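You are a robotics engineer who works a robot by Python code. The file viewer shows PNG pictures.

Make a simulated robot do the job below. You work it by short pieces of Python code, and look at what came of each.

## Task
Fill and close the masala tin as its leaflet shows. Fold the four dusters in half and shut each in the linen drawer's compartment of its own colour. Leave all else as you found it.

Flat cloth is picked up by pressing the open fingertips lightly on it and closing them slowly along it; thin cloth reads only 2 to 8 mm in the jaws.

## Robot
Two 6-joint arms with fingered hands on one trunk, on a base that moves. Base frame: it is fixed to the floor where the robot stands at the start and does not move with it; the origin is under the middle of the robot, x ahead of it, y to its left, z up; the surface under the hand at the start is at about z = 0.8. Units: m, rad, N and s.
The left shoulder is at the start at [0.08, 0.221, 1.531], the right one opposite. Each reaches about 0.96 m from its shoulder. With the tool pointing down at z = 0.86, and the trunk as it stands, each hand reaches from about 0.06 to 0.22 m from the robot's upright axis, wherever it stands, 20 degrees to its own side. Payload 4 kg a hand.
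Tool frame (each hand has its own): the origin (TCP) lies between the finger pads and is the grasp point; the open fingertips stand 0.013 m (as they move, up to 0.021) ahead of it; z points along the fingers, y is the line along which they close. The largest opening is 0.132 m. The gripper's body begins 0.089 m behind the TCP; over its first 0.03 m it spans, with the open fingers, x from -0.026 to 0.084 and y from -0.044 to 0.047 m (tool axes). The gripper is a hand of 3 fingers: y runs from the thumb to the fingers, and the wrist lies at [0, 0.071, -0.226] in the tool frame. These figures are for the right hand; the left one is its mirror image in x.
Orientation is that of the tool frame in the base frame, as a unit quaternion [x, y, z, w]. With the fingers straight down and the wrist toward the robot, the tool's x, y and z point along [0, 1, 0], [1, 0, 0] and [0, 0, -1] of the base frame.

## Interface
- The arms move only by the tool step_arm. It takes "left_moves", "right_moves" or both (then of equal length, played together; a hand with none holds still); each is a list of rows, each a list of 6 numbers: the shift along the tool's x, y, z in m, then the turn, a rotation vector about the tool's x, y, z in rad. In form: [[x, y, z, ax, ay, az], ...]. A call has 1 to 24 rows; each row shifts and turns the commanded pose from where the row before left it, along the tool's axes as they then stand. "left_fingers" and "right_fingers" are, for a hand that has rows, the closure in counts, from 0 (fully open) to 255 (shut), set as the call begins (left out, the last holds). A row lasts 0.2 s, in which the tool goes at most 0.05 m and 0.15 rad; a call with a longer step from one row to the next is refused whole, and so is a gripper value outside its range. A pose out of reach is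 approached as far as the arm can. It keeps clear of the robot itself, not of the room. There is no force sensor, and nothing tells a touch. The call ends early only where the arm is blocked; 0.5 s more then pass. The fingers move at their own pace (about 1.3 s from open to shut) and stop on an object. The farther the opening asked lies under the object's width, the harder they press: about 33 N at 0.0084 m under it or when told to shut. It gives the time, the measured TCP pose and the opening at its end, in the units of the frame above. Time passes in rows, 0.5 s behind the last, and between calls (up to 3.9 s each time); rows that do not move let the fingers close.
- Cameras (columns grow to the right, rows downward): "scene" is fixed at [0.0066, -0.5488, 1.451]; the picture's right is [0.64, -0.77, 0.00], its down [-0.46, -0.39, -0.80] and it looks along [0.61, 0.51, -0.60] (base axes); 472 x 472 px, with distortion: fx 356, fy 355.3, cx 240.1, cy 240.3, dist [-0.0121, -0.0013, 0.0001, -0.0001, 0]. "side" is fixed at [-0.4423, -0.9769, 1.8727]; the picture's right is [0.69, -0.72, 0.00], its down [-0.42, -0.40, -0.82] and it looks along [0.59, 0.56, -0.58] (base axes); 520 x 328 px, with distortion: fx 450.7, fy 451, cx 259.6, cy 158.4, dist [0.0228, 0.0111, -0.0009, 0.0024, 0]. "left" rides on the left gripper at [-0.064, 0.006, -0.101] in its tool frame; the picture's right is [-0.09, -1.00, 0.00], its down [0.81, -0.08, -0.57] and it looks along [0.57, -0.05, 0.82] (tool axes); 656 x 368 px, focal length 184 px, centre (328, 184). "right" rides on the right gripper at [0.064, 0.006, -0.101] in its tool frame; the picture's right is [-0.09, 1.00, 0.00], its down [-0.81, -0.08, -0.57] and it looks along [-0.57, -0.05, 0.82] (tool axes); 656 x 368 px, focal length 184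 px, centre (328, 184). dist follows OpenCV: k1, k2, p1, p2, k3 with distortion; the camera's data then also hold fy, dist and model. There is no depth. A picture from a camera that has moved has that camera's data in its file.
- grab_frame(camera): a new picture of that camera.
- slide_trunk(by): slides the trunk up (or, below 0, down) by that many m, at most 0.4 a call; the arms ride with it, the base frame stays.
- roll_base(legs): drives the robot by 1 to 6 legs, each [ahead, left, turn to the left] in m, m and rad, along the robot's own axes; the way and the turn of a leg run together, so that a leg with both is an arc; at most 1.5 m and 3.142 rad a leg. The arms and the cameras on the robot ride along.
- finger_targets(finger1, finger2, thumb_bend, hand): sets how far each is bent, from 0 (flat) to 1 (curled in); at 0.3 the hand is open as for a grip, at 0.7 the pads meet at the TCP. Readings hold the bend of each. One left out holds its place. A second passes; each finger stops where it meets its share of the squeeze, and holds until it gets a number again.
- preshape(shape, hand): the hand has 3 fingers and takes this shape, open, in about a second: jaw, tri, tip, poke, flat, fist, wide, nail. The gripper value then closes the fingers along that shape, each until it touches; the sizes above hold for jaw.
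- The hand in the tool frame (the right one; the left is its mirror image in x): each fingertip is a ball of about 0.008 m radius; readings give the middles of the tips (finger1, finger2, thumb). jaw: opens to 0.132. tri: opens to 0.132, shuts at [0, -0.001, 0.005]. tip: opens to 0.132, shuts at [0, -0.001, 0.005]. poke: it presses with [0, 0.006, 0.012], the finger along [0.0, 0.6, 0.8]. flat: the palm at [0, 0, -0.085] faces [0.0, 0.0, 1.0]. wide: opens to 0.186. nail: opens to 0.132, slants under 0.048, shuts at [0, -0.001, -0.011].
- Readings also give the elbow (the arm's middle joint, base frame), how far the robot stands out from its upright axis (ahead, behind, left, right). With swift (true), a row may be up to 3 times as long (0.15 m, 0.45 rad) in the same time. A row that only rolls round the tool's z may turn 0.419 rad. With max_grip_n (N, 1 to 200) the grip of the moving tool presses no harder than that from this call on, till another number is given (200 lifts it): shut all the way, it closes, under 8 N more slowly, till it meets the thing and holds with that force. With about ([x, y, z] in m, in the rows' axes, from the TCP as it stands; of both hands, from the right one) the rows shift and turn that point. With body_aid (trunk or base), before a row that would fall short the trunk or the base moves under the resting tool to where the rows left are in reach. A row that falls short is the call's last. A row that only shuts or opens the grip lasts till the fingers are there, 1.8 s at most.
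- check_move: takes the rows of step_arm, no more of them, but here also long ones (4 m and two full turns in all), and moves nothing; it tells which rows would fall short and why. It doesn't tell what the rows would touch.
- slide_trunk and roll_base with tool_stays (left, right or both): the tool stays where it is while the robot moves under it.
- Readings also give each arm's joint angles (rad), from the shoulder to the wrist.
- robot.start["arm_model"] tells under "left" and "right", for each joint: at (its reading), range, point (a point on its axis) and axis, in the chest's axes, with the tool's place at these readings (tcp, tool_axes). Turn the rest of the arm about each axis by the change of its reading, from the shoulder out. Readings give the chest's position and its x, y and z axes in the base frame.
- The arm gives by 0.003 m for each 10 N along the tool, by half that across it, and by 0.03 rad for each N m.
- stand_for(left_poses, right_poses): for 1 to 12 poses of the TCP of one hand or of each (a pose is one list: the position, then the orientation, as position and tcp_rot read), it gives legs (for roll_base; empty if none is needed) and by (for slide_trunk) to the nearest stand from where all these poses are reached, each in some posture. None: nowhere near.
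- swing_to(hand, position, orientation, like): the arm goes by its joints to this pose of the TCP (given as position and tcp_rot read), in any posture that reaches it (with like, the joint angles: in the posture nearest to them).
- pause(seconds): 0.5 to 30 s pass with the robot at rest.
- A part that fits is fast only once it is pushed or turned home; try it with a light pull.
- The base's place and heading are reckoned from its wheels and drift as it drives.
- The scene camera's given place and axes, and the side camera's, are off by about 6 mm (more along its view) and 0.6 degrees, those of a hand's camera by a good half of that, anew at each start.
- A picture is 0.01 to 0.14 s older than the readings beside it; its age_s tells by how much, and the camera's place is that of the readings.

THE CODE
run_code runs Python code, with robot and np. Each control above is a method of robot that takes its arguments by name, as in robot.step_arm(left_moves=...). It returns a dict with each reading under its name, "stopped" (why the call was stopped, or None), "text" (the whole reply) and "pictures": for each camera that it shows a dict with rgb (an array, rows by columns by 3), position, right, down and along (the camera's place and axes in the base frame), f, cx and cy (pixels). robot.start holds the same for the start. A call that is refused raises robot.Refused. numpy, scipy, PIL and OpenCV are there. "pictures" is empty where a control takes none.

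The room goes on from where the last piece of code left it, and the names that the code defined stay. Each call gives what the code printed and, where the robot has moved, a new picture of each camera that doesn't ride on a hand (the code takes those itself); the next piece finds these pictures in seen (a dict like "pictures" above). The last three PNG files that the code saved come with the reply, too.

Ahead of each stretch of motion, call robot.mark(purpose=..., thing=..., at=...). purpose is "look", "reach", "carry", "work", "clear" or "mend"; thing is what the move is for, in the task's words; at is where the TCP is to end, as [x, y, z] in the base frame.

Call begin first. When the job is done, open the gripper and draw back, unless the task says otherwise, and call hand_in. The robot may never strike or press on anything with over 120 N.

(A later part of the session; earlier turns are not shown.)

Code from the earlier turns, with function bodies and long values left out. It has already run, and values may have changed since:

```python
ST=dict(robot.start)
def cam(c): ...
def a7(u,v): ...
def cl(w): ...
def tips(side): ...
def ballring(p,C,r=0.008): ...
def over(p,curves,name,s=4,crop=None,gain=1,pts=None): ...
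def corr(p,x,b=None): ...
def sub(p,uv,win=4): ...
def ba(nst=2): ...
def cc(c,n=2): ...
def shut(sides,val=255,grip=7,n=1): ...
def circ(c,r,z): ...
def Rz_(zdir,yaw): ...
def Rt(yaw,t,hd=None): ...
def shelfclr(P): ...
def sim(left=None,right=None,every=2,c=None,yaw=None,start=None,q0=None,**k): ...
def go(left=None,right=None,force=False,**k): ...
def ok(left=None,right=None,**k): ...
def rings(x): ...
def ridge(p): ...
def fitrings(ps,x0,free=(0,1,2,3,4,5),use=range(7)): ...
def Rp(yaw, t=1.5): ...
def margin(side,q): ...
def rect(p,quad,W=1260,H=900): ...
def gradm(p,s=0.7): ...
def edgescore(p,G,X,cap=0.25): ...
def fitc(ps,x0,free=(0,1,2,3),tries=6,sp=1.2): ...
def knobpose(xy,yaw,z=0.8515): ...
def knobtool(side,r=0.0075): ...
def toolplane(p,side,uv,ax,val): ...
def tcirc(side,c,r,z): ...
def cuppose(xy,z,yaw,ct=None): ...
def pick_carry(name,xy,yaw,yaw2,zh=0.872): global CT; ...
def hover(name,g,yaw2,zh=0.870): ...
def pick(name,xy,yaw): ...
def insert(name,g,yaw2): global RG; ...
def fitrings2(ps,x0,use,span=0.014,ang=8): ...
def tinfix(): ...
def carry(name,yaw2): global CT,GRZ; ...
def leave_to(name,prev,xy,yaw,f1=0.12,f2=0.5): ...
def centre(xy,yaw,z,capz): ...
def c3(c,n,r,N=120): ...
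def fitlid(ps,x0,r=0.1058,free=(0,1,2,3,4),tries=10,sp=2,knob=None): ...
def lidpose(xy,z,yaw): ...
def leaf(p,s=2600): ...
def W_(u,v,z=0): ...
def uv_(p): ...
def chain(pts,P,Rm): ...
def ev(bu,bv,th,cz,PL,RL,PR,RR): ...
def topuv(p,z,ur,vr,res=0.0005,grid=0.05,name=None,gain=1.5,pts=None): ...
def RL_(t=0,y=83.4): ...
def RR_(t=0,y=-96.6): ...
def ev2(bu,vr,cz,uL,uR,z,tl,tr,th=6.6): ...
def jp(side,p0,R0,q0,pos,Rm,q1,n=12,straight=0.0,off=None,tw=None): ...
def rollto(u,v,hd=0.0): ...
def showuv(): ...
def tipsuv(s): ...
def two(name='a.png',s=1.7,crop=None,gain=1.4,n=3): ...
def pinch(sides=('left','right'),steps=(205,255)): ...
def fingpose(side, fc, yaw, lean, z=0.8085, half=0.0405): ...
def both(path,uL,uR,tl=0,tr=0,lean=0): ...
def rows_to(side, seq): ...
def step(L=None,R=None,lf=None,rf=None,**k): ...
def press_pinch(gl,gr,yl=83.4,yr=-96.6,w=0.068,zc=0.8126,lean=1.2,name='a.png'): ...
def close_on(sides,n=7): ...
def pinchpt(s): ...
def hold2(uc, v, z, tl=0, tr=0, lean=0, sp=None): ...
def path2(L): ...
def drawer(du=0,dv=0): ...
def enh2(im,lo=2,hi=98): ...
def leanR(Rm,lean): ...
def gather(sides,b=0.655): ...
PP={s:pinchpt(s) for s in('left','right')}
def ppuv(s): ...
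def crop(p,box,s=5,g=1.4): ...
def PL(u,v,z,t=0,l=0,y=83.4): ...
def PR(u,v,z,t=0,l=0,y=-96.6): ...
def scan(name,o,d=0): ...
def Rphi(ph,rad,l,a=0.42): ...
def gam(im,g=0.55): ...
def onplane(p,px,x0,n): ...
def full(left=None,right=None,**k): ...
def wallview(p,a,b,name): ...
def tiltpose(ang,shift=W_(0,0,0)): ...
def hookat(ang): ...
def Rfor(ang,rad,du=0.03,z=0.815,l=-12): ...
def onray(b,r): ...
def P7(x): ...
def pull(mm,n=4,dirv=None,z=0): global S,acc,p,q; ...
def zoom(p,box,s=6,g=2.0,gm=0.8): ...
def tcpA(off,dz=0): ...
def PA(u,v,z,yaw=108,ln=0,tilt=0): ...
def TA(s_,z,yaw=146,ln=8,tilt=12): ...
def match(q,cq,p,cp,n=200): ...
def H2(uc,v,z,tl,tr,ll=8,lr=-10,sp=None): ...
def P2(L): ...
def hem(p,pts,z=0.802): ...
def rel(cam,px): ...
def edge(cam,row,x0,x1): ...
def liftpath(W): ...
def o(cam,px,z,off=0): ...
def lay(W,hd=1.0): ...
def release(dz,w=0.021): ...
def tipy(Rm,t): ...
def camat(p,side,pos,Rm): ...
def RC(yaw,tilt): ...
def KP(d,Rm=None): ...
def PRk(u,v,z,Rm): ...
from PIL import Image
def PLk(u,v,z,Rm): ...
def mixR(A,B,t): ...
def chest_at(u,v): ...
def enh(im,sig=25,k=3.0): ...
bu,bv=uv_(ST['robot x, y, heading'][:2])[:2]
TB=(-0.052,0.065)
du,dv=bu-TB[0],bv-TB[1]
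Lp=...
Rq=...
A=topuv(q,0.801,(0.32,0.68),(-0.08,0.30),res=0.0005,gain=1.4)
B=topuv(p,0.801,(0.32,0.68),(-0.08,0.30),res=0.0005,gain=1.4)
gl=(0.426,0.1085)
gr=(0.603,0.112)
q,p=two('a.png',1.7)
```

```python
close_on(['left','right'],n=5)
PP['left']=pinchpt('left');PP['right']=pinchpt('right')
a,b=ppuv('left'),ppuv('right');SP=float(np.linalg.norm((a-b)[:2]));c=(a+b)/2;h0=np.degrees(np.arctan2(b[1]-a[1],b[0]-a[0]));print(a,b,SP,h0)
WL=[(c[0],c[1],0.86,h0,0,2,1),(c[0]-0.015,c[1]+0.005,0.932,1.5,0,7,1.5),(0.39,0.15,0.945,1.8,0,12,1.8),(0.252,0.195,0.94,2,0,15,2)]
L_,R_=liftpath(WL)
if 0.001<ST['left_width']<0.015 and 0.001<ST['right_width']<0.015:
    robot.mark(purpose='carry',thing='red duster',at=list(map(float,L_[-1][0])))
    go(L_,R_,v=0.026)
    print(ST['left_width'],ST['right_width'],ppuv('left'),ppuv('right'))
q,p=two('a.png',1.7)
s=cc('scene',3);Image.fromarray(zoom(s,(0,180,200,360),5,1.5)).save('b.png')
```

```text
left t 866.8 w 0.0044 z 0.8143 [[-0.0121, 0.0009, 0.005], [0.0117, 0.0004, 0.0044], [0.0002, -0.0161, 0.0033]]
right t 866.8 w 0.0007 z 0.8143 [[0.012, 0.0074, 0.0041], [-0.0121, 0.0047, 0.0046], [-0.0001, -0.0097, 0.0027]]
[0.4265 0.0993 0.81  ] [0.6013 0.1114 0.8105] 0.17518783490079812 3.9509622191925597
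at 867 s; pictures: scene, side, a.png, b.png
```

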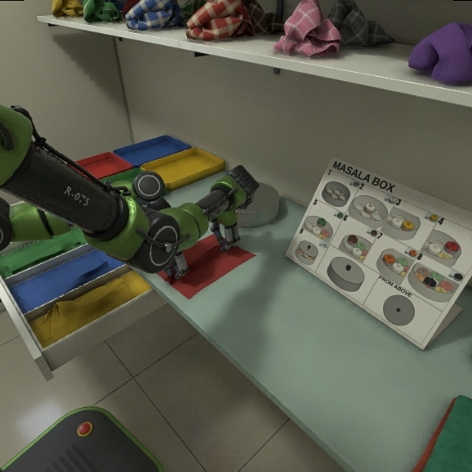

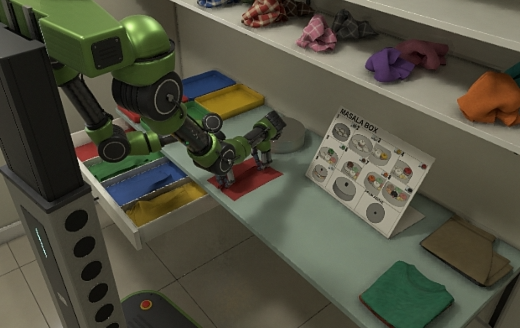

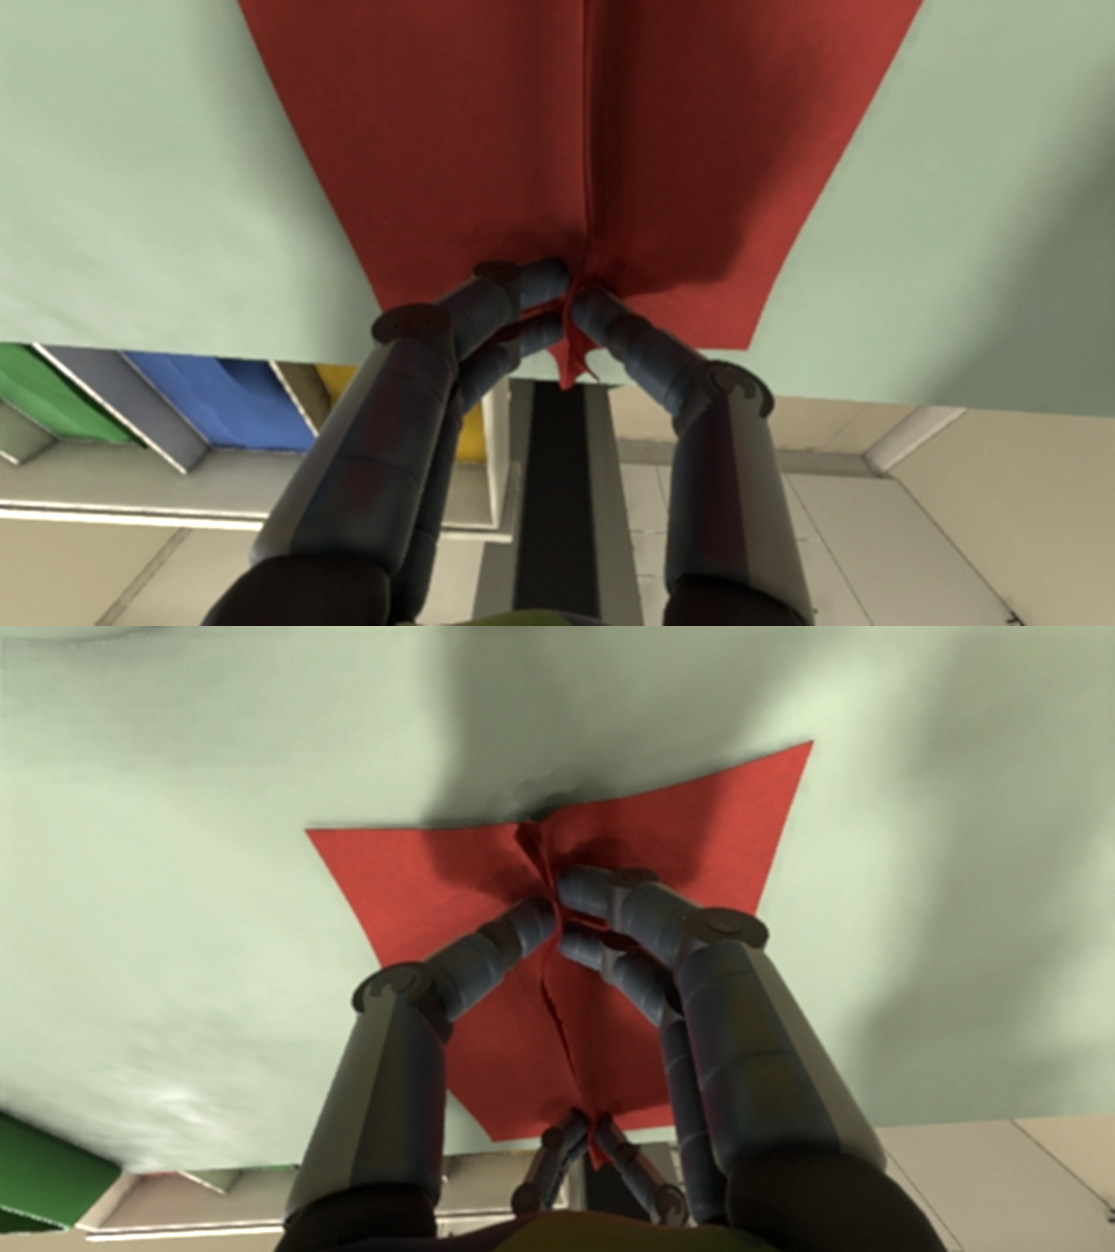

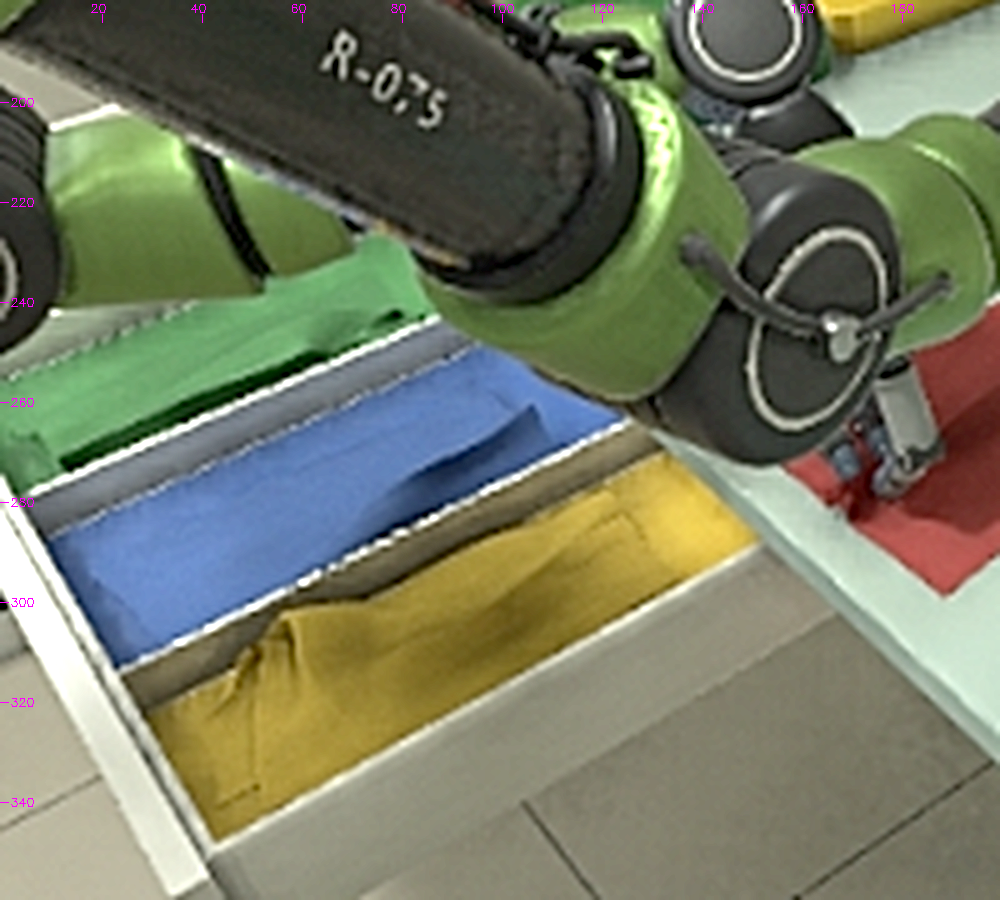

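```python
robot.mark(purpose='carry',thing='red duster',at=list(map(float,L_[-1][0])))
go(L_[:2],R_[:2],v=0.022)
print(ST['left_width'],ST['right_width'],ppuv('left'),ppuv('right'))
q,p=two('a.png',1.7)
s=cc('scene',3);Image.fromarray(zoom(s,(120,170,280,320),6,1.5)).save('b.png')
```

```text
left 8 rows; at [0.4209 0.0668 0.9338] err mm [-0.8 -1.  -2.4] deg 0.4 w 0.0044
right 8 rows; at [0.5947 0.0435 0.9344] err mm [-0.2  0.7 -1.4] deg 0.2 w 0.001
0.0044 0.001 [0.4106 0.107  0.9295] [0.5862 0.1132 0.9307]
at 870 s; pictures: scene, side, a.png, b.png
```

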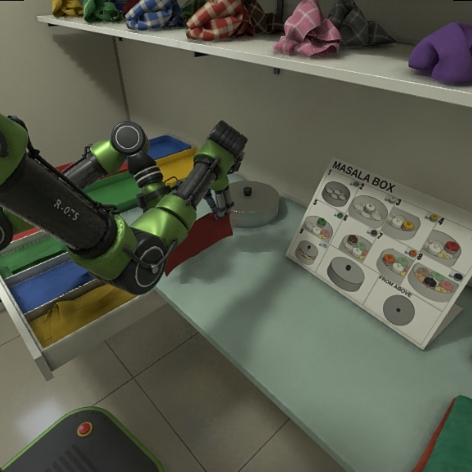

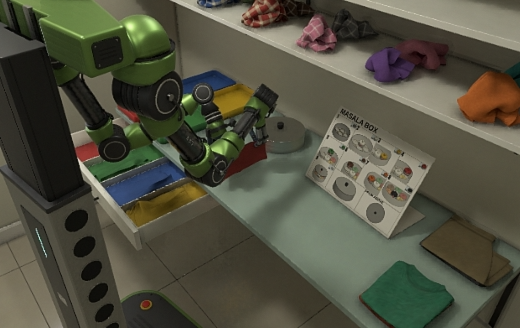

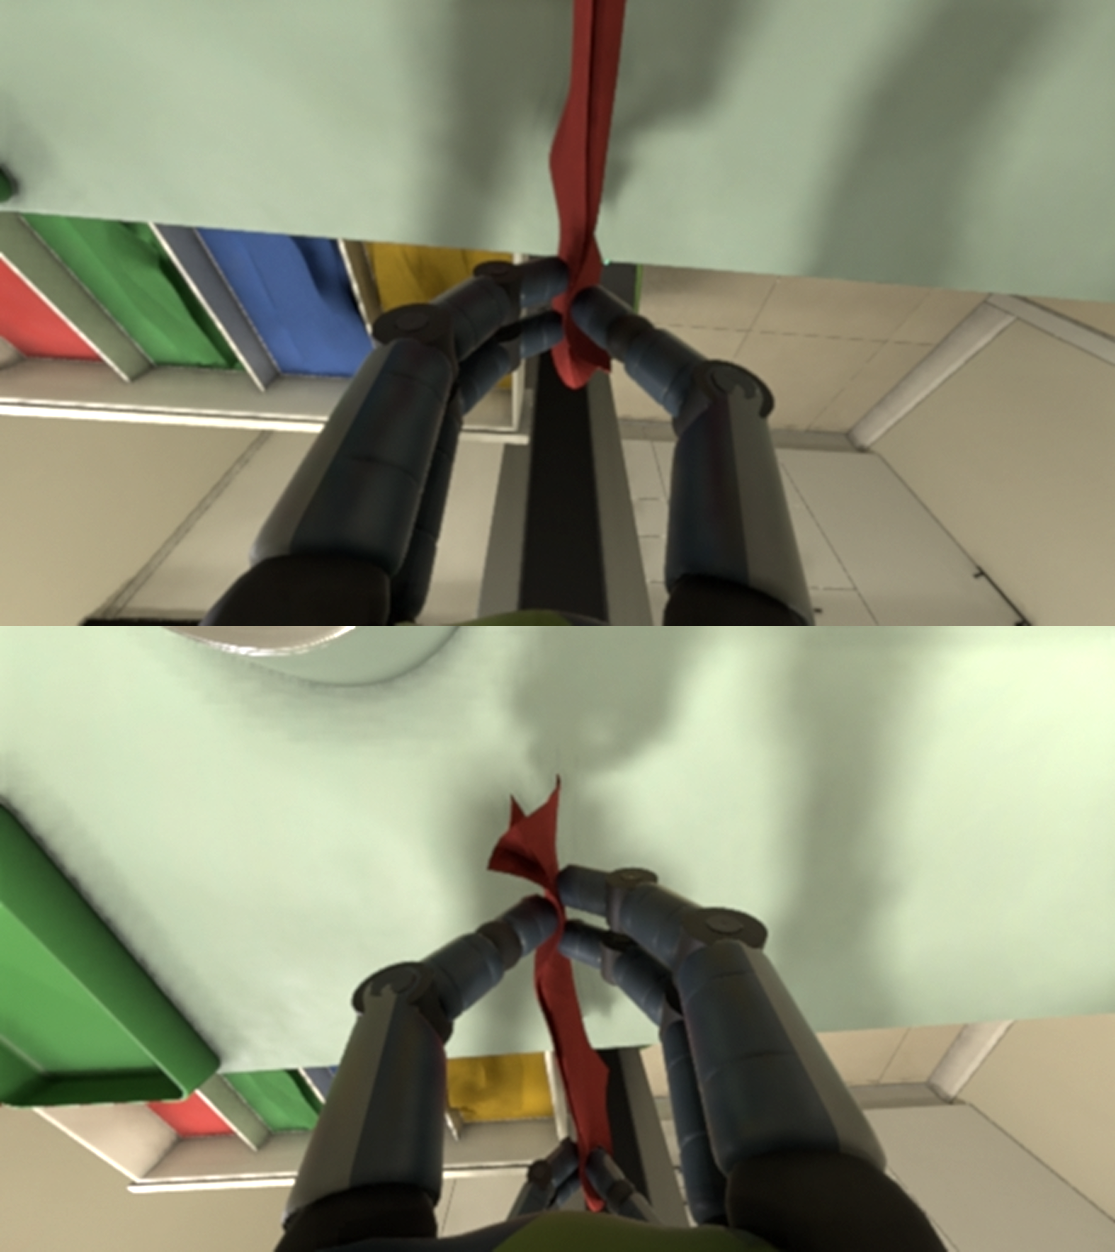

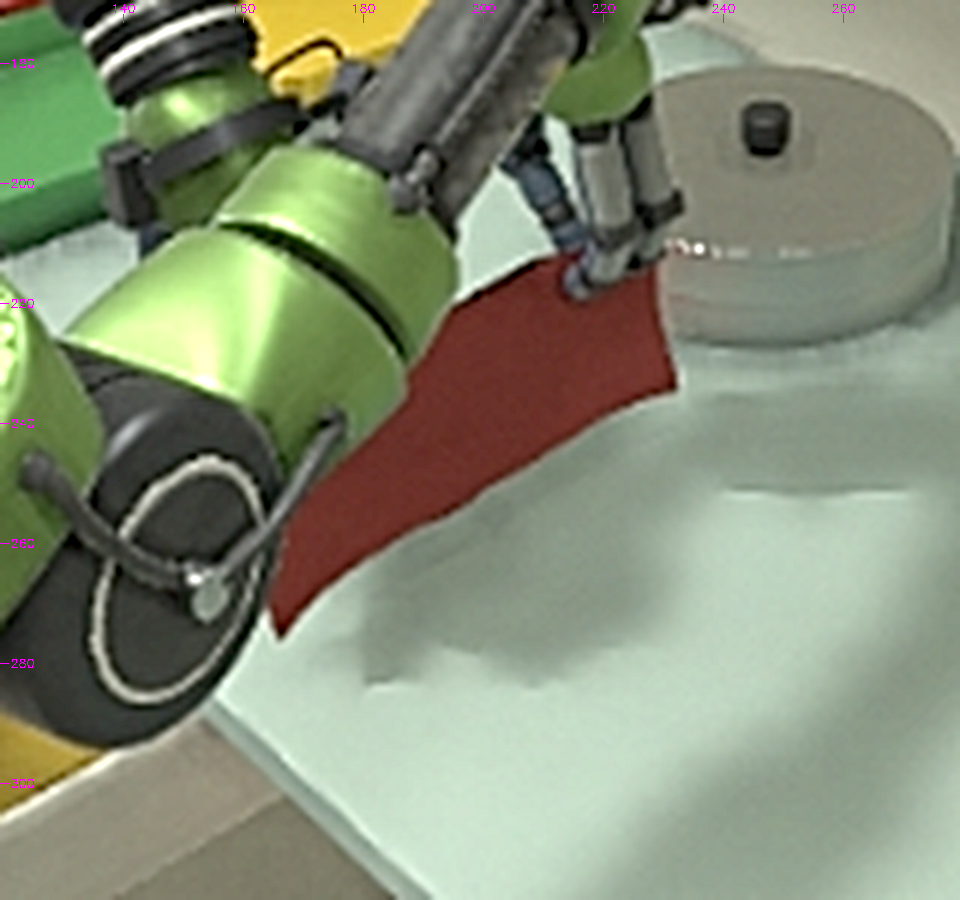

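```python
L_,R_=liftpath([(0.39,0.15,0.948,1.8,0,12,1.8),(0.252,0.195,0.95,2,0,16,2)])
go(L_,R_,v=0.033)
q=cc('left',8);p=cc('right',8)
two('a.png',1.7)
A=topuv(q,0.697,(0.03,0.38),(0.10,0.55),res=0.0005,gain=1.6,grid=0.05)
B=topuv(p,0.697,(0.03,0.38),(0.10,0.55),res=0.0005,gain=1.2,grid=0.05)
Image.fromarray(np.hstack([A,B])).save('b.png')
LR=[(0.205,0.885,0.93,0,18,-6,-8),(0.20,0.92,0.885,0,20,-13,-16),(0.198,0.925,0.83,0,21,-14,-17),(0.198,0.88,0.803,0,21,-12,-15),(0.198,0.835,0.778,0,22,-11,-14),(0.199,0.80,0.757,0,23,-9,-12),(0.20,0.776,0.74,0,23,-7,-9),(0.20,0.762,0.725,0,23,-5,-7),(0.20,0.756,0.714,0,23,-4,-6)]
Lr,Rr=lay(LR,hd=2)
TB=(-0.10,0.705)
sh=W_(*TB)-W_(*uv_(ST['robot x, y, heading'][:2])[:2]);sh[2]=0
st={'left':(L_[-1][0]+sh,L_[-1][1]),'right':(R_[-1][0]+sh,R_[-1][1])}
sim(Lr,Rr,start=st,c=chest_at(*TB),v=0.03,every=3);print(ST['stands out'])
```

```text
left 10 rows; at [0.1869 0.1795 0.9528] err mm [ 0.8  0.  -1.4] deg 0.5 w 0.0044
right 10 rows; at [0.3589 0.1564 0.9541] err mm [0.  0.4 0.4] deg 0.3 w 0.001
l 0 [0.211 0.832 0.954] q [-0.29 -0.5   2.53  0.73 -1.85  1.97] e 0.000 wr [0.22 0.9  1.18] el [-0.1   0.97  1.06] shelf 0.537
l 3 [0.218 0.886 0.915] q [-0.19 -0.53  2.45  0.56 -1.86  1.78] e 0.000 wr [0.22 0.92 1.15] el [-0.11  0.96  1.06] shelf 0.544
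l 6 [0.216 0.909 0.836] q [-0.17 -0.57  2.25  0.46 -1.66  1.62] e 0.000 wr [0.22 0.92 1.07] el [-0.13  0.95  1.07] shelf 0.574
l 9 [0.208 0.836 0.792] q [-0.53 -0.54  2.1   0.47 -1.39  1.89] e 0.000 wr [0.21 0.86 1.03] el [-0.1   1.01  1.07] shelf 0.593
l 12 [0.201 0.763 0.746] q [-0.78 -0.45  1.91  0.51 -1.16  2.05] e 0.000 wr [0.2  0.81 0.98] el [-0.05  1.02  1.05] shelf 0.615
l 14 [0.199 0.742 0.719] q [-0.81 -0.41  1.8   0.57 -1.05  2.01] e 0.000 wr [0.2  0.8  0.95] el [-0.04  1.02  1.05] shelf 0.631
r 0 [0.384 0.808 0.954] q [-0.72 -0.03  2.13  0.24 -1.41  2.4 ] e 0.000 wr [0.32 0.74 1.17] el [0.1  0.52 1.03] shelf 0.426
r 3 [0.391 0.863 0.912] q [-0.77 -0.07  1.98  0.3  -1.01  2.37] e 0.000 wr [0.31 0.76 1.11] el [0.09 0.51 1.03] shelf 0.458
r 6 [0.389 0.886 0.833] q [-0.81 -0.1   1.73  0.39 -0.65  2.27] e 0.000 wr [0.3  0.77 1.01] el [0.08 0.5  1.03] shelf 0.515
r 9 [0.38  0.812 0.789] q [-0.7  -0.23  1.74  0.54 -0.61  2.03] e 0.000 wr [0.29 0.7  0.98] el [0.04 0.46 1.03] shelf 0.539
r 12 [0.374 0.74  0.744] q [-0.56 -0.32  1.7   0.65 -0.62  1.79] e 0.000 wr [0.28 0.65 0.94] el [0.01 0.45 1.04] shelf 0.564
r 14 [0.371 0.719 0.717] q [-0.53 -0.32  1.64  0.65 -0.61  1.73] e 0.000 wr [0.28 0.64 0.92] el [0.01 0.45 1.04] shelf 0.578
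arm-arm [0.14 0.14 0.14 0.13 0.13 0.13 0.13 0.13 0.13 0.13 0.13 0.12 0.12 0.12 0.12]
[0.459, 0.29, 0.329, 0.321]
at 873 s; pictures: scene, side, a.png, b.png
```

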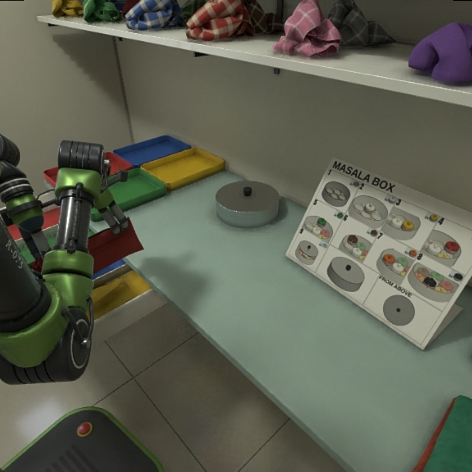

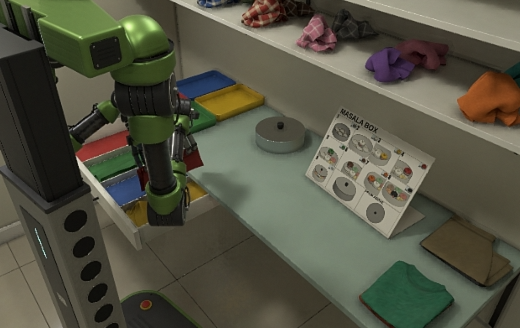

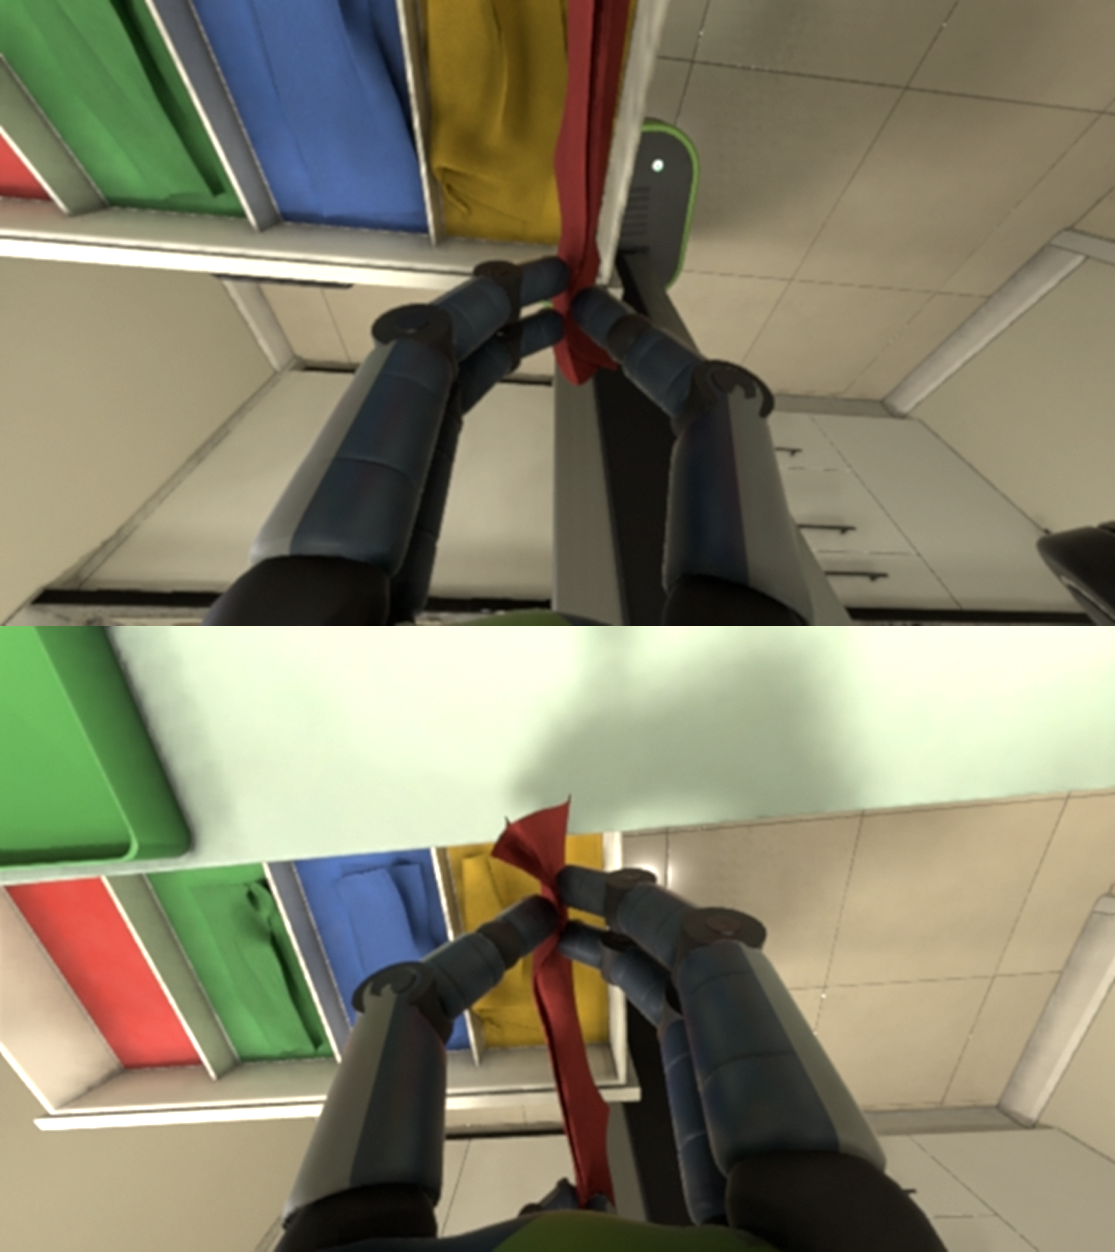

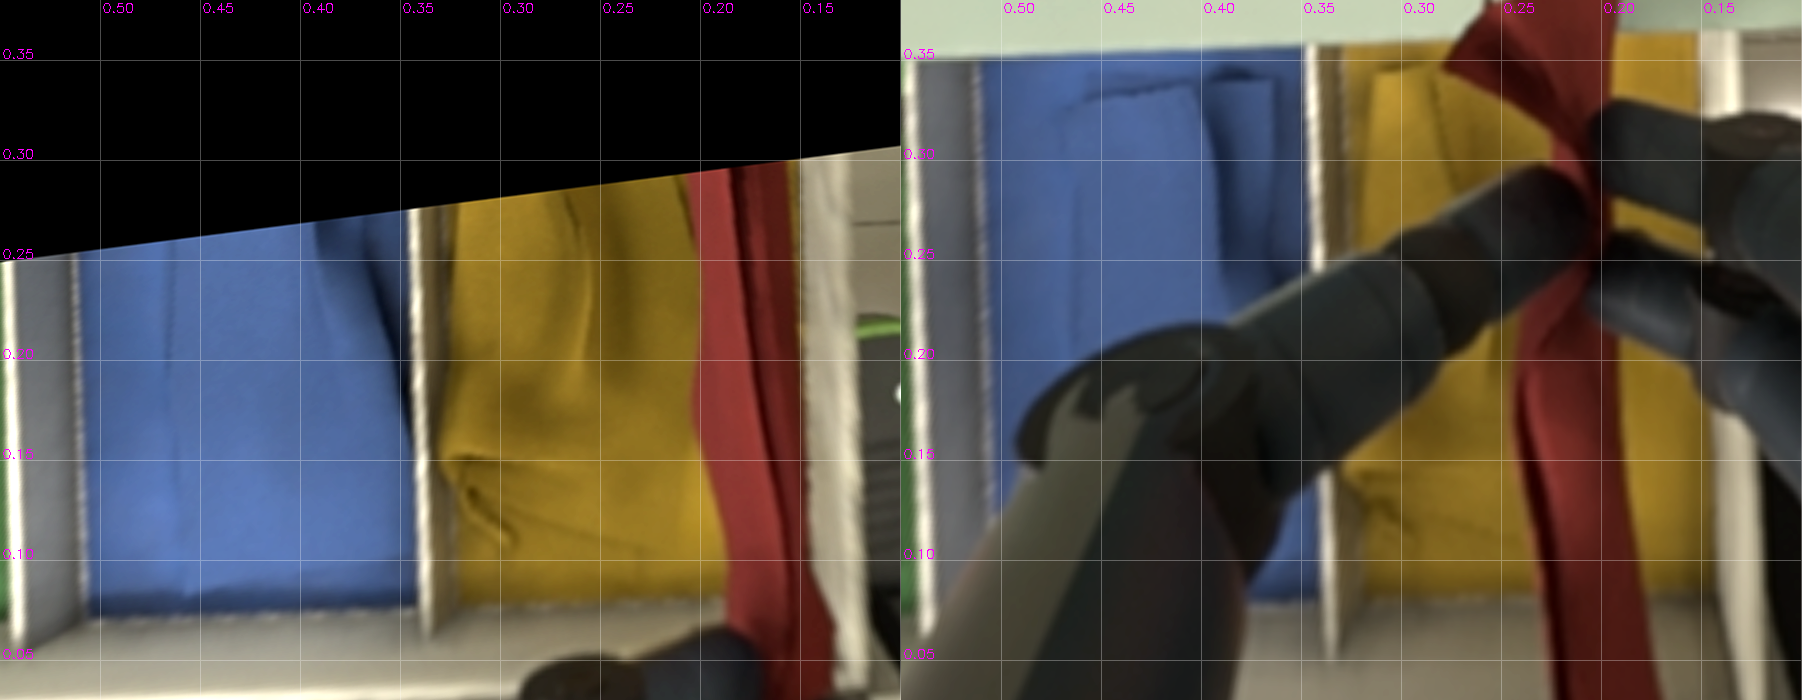

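```python
robot.mark(purpose='carry',thing='red duster',at=list(map(float,W_(0.115,0.85,0.95))))
rollto(-0.105,0.715,hd=ST['robot x, y, heading'][2])
print(ST['left_width'],ST['right_width'],ppuv('left'),ppuv('right'))
q,p=two('a.png',1.7)
A=topuv(q,0.727,(0.0,0.42),(0.55,1.0),res=0.0006,gain=1.3)
B=topuv(p,0.727,(0.0,0.42),(0.55,1.0),res=0.0006,gain=1.3)
Image.fromarray(np.hstack([A,B])).save('b.png')
B=topuv(p,0.758,(0.0,0.42),(0.6,1.0),res=0.0007,gain=1.3)
C=topuv(p,0.80,(0.0,0.42),(0.6,1.0),res=0.0007,gain=1.3)
D=topuv(p,0.84,(0.0,0.42),(0.6,1.0),res=0.0007,gain=1.3)
Image.fromarray(np.hstack([B,C,D])).save('c.png')
```

```text
base uv [-0.1003  0.7041] 0.09 None t 877.0
0.0044 0.001 [0.1097 0.8424 0.9493] [0.2845 0.8487 0.9503]
at 880 s; pictures: scene, side, a.png, b.png, c.png
```

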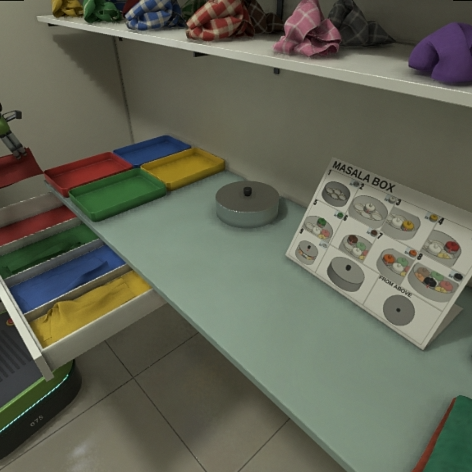

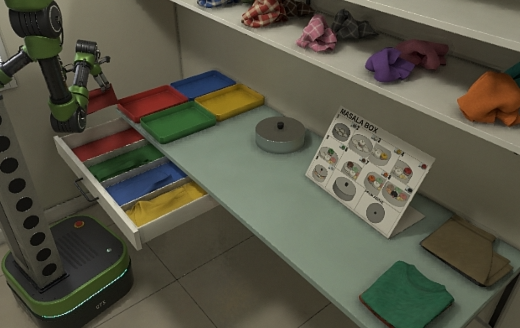

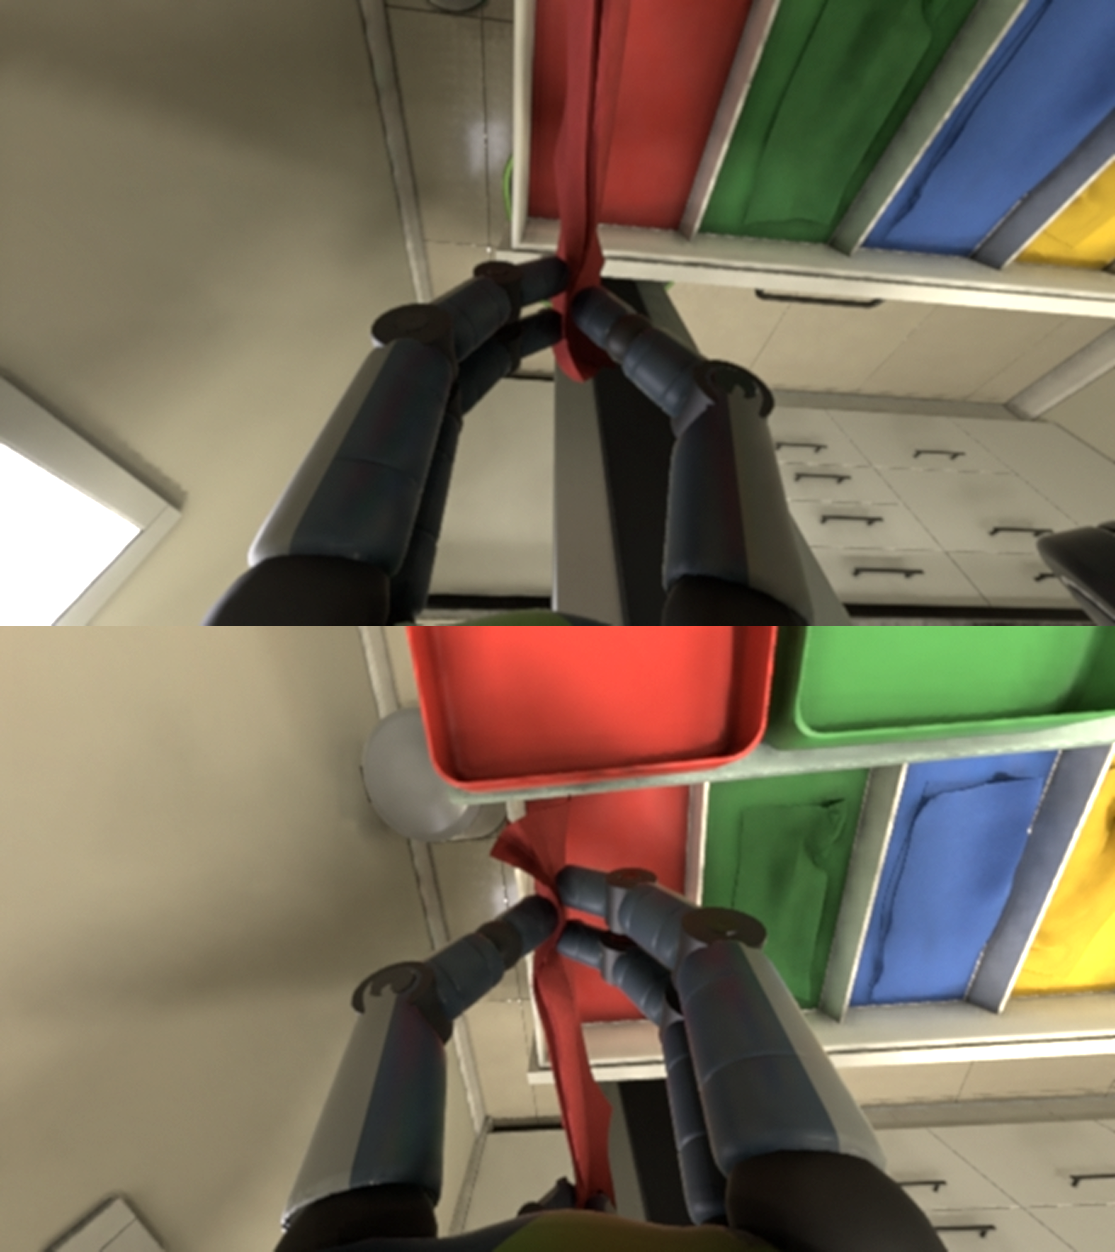

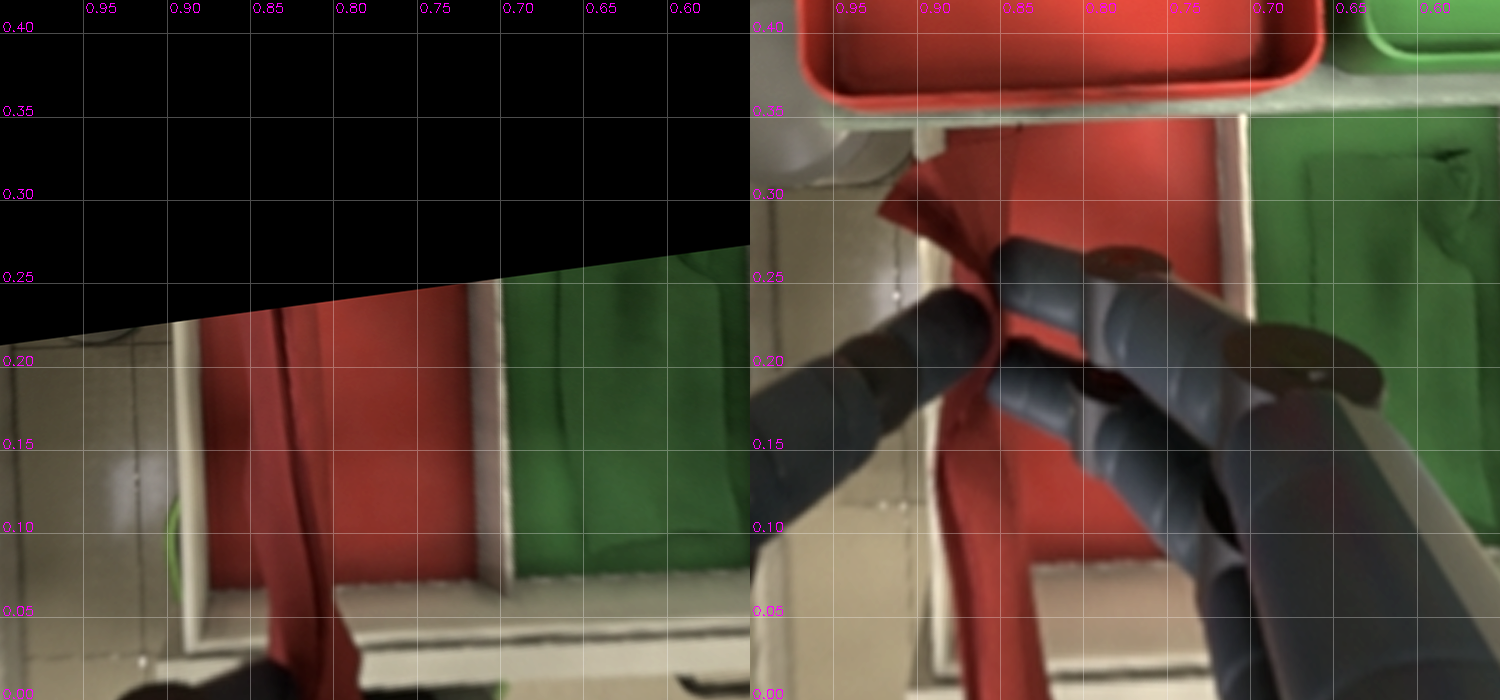

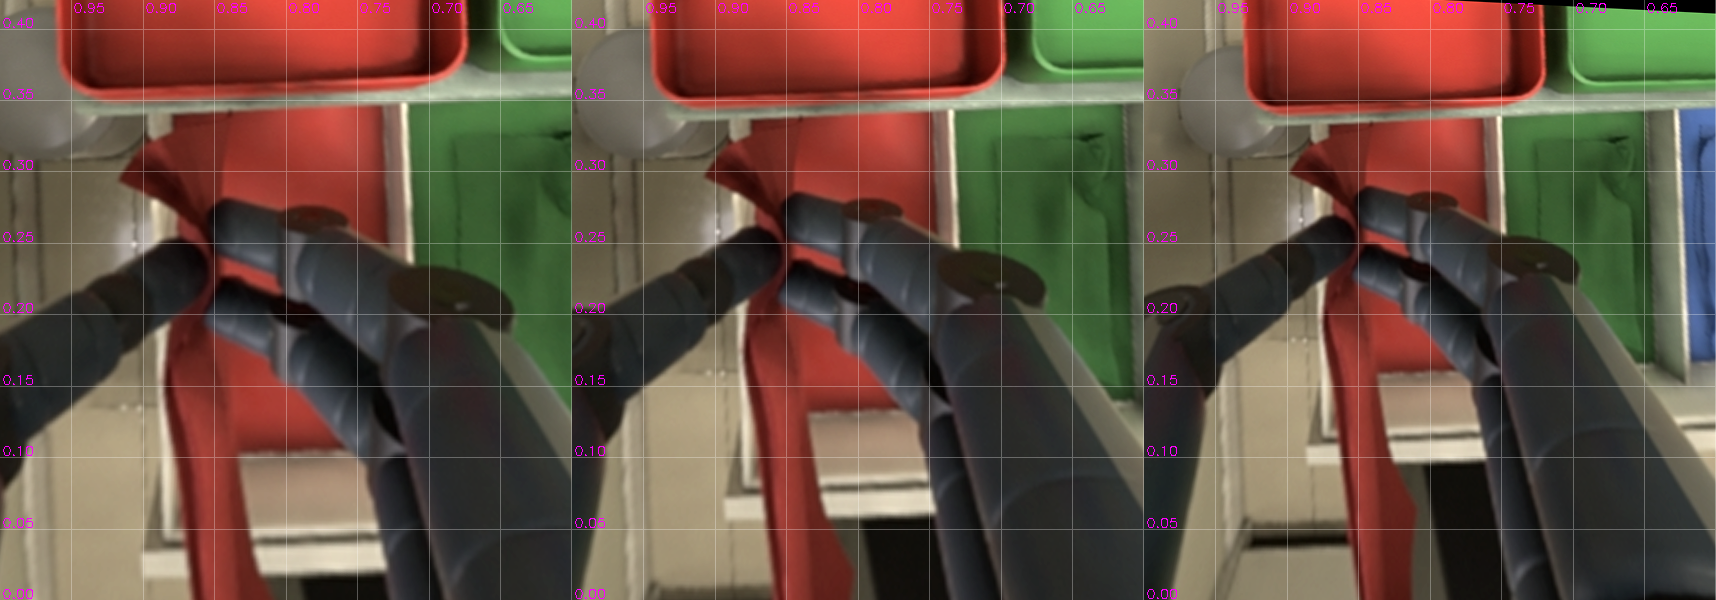

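```python
LR=[(0.192,0.885,0.928,0,18,-6,-8),(0.188,0.92,0.885,0,20,-13,-16),(0.187,0.926,0.83,0,21,-14,-17),(0.194,0.88,0.802,0,21,-12,-15),(0.200,0.835,0.775,0,22,-11,-14),(0.203,0.80,0.75,0,23,-9,-12),(0.204,0.778,0.731,0,23.5,-7,-9),(0.204,0.764,0.72,0,23.5,-5,-7),(0.204,0.757,0.714,0,23.5,-4,-6)]
Lr,Rr=lay(LR,hd=2.2)
print(ok(Lr,Rr,v=0.03))
robot.mark(purpose='carry',thing='red duster',at=list(map(float,Lr[-1][0])))
go(Lr[:3],Rr[:3],v=0.022)
print(ppuv('left'),ppuv('right'))
q,p=two('a.png',1.7)
s2=cc('side',3);Image.fromarray(zoom(s2,(40,70,170,190),8,1.6)).save('c.png')
```

```text
every row is in reach
left 9 rows; at [0.207  0.9119 0.8355] err mm [ 1.7  0.4 -0.5] deg 0.3 w 0.0044
right 9 rows; at [0.3775 0.891  0.8332] err mm [-0.4  2.   0.3] deg 0.1 w 0.001
[0.1011 0.9235 0.8297] [0.2739 0.9311 0.8303]
at 885 s; pictures: scene, side, a.png, c.png
```

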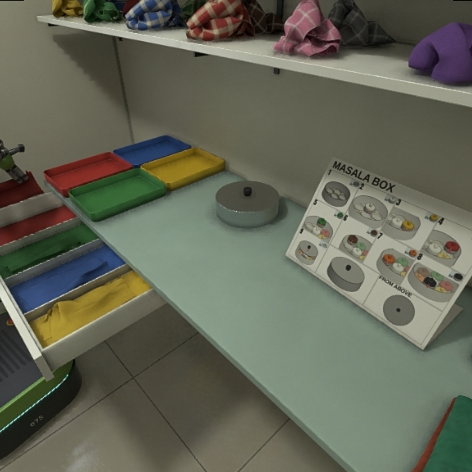

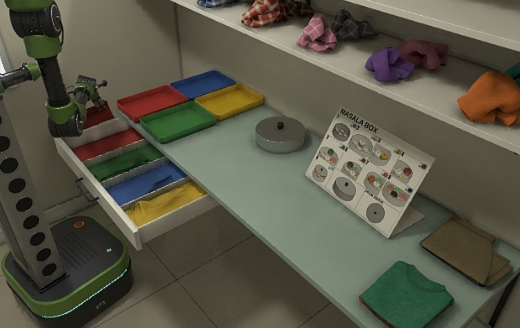

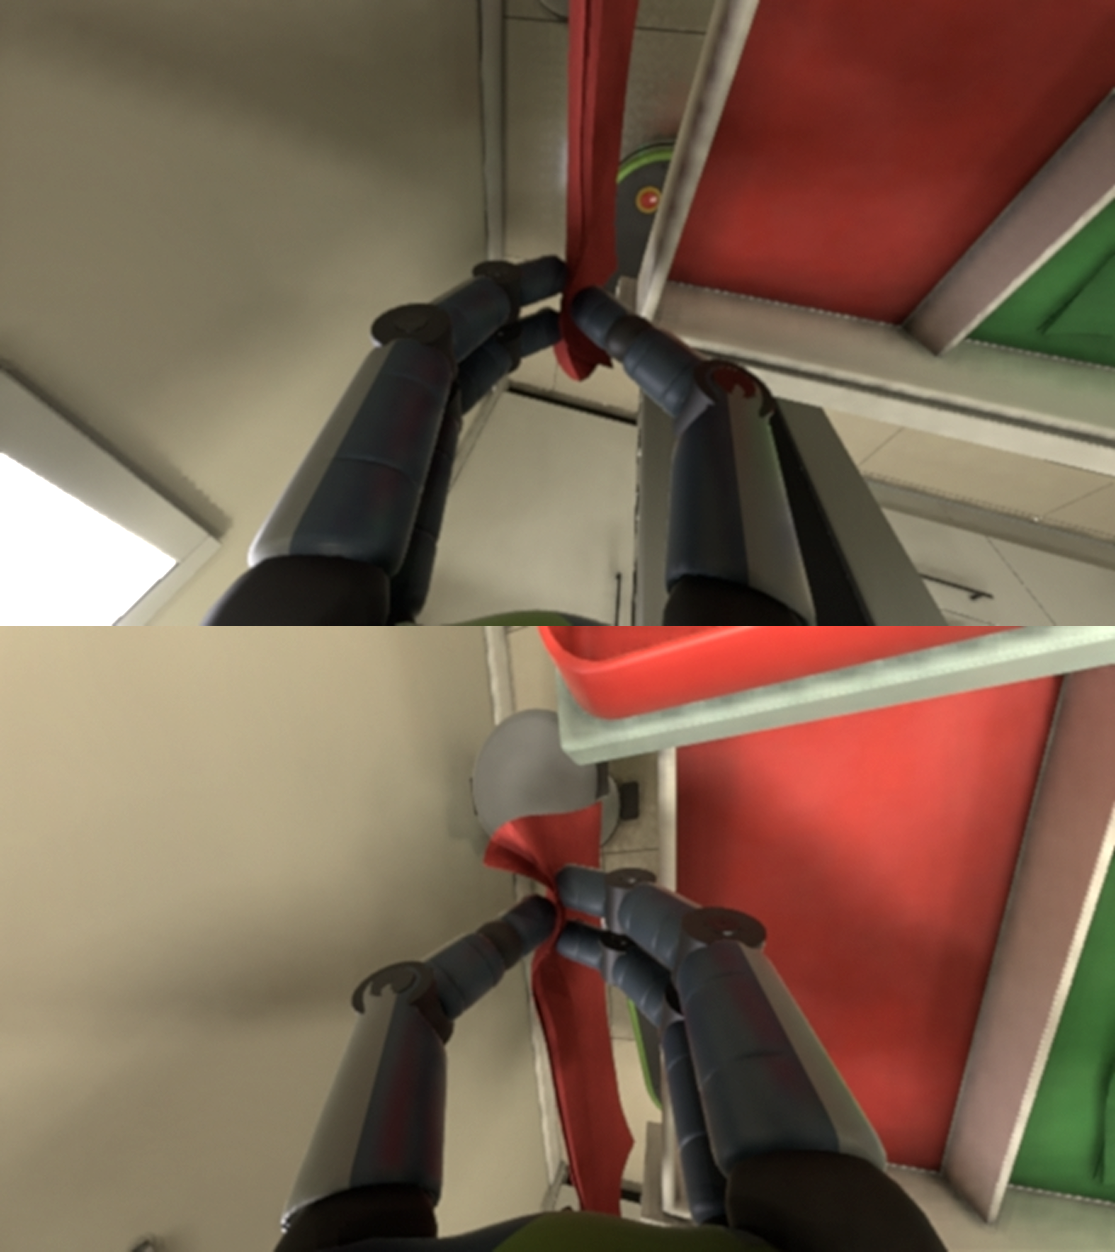

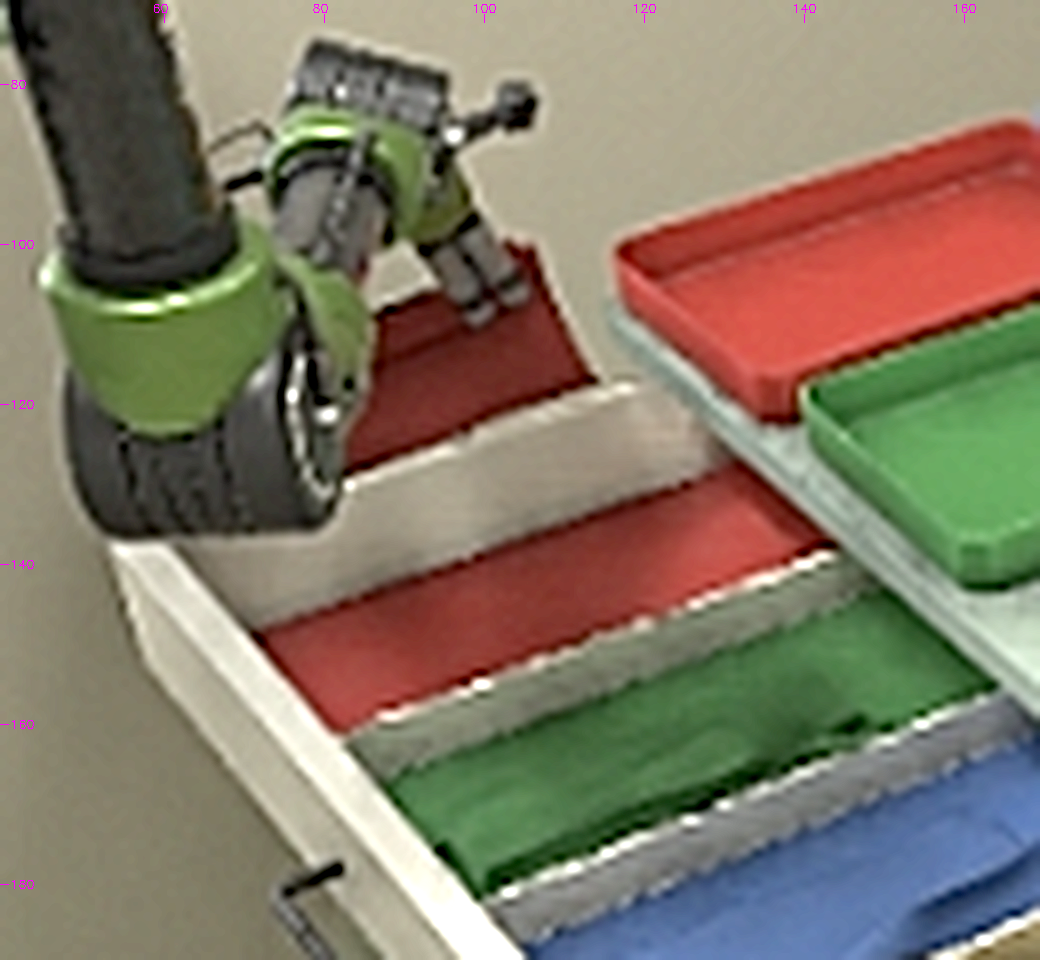

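```python
LR2=[(0.195,0.905,0.815,0,21,-13,-16),(0.199,0.875,0.799,0,21,-12,-15),(0.202,0.835,0.775,0,22,-11,-14),(0.203,0.80,0.75,0,23,-9,-12),(0.204,0.778,0.731,0,23.5,-7,-9),(0.204,0.764,0.72,0,23.5,-5,-7),(0.204,0.757,0.7145,0,23.5,-4,-6)]
Lr,Rr=lay(LR2,hd=2.2)
go(Lr,Rr,v=0.016)
print(ppuv('left'),ppuv('right'))
q,p=two('a.png',1.7)
s2=cc('scene',3);Image.fromarray(zoom(s2,(0,150,130,290),7,1.5)).save('c.png')
A=topuv(q,0.695,(0.03,0.38),(0.67,0.95),res=0.0005,gain=1.6)
B=topuv(p,0.695,(0.03,0.38),(0.67,0.95),res=0.0005,gain=1.4)
Image.fromarray(np.hstack([A,B])).save('b.png')
```

```text
left 15 rows; at [0.202  0.7426 0.7195] err mm [-0.9 -0.   0.2] deg 0.4 w 0.0044
right 15 rows; at [0.3752 0.7199 0.7185] err mm [-0.1  0.1  0.7] deg 0.2 w 0.001
[0.1156 0.7539 0.7148] [0.2914 0.7603 0.7152]
at 888 s; pictures: scene, side, a.png, c.png, b.png
```

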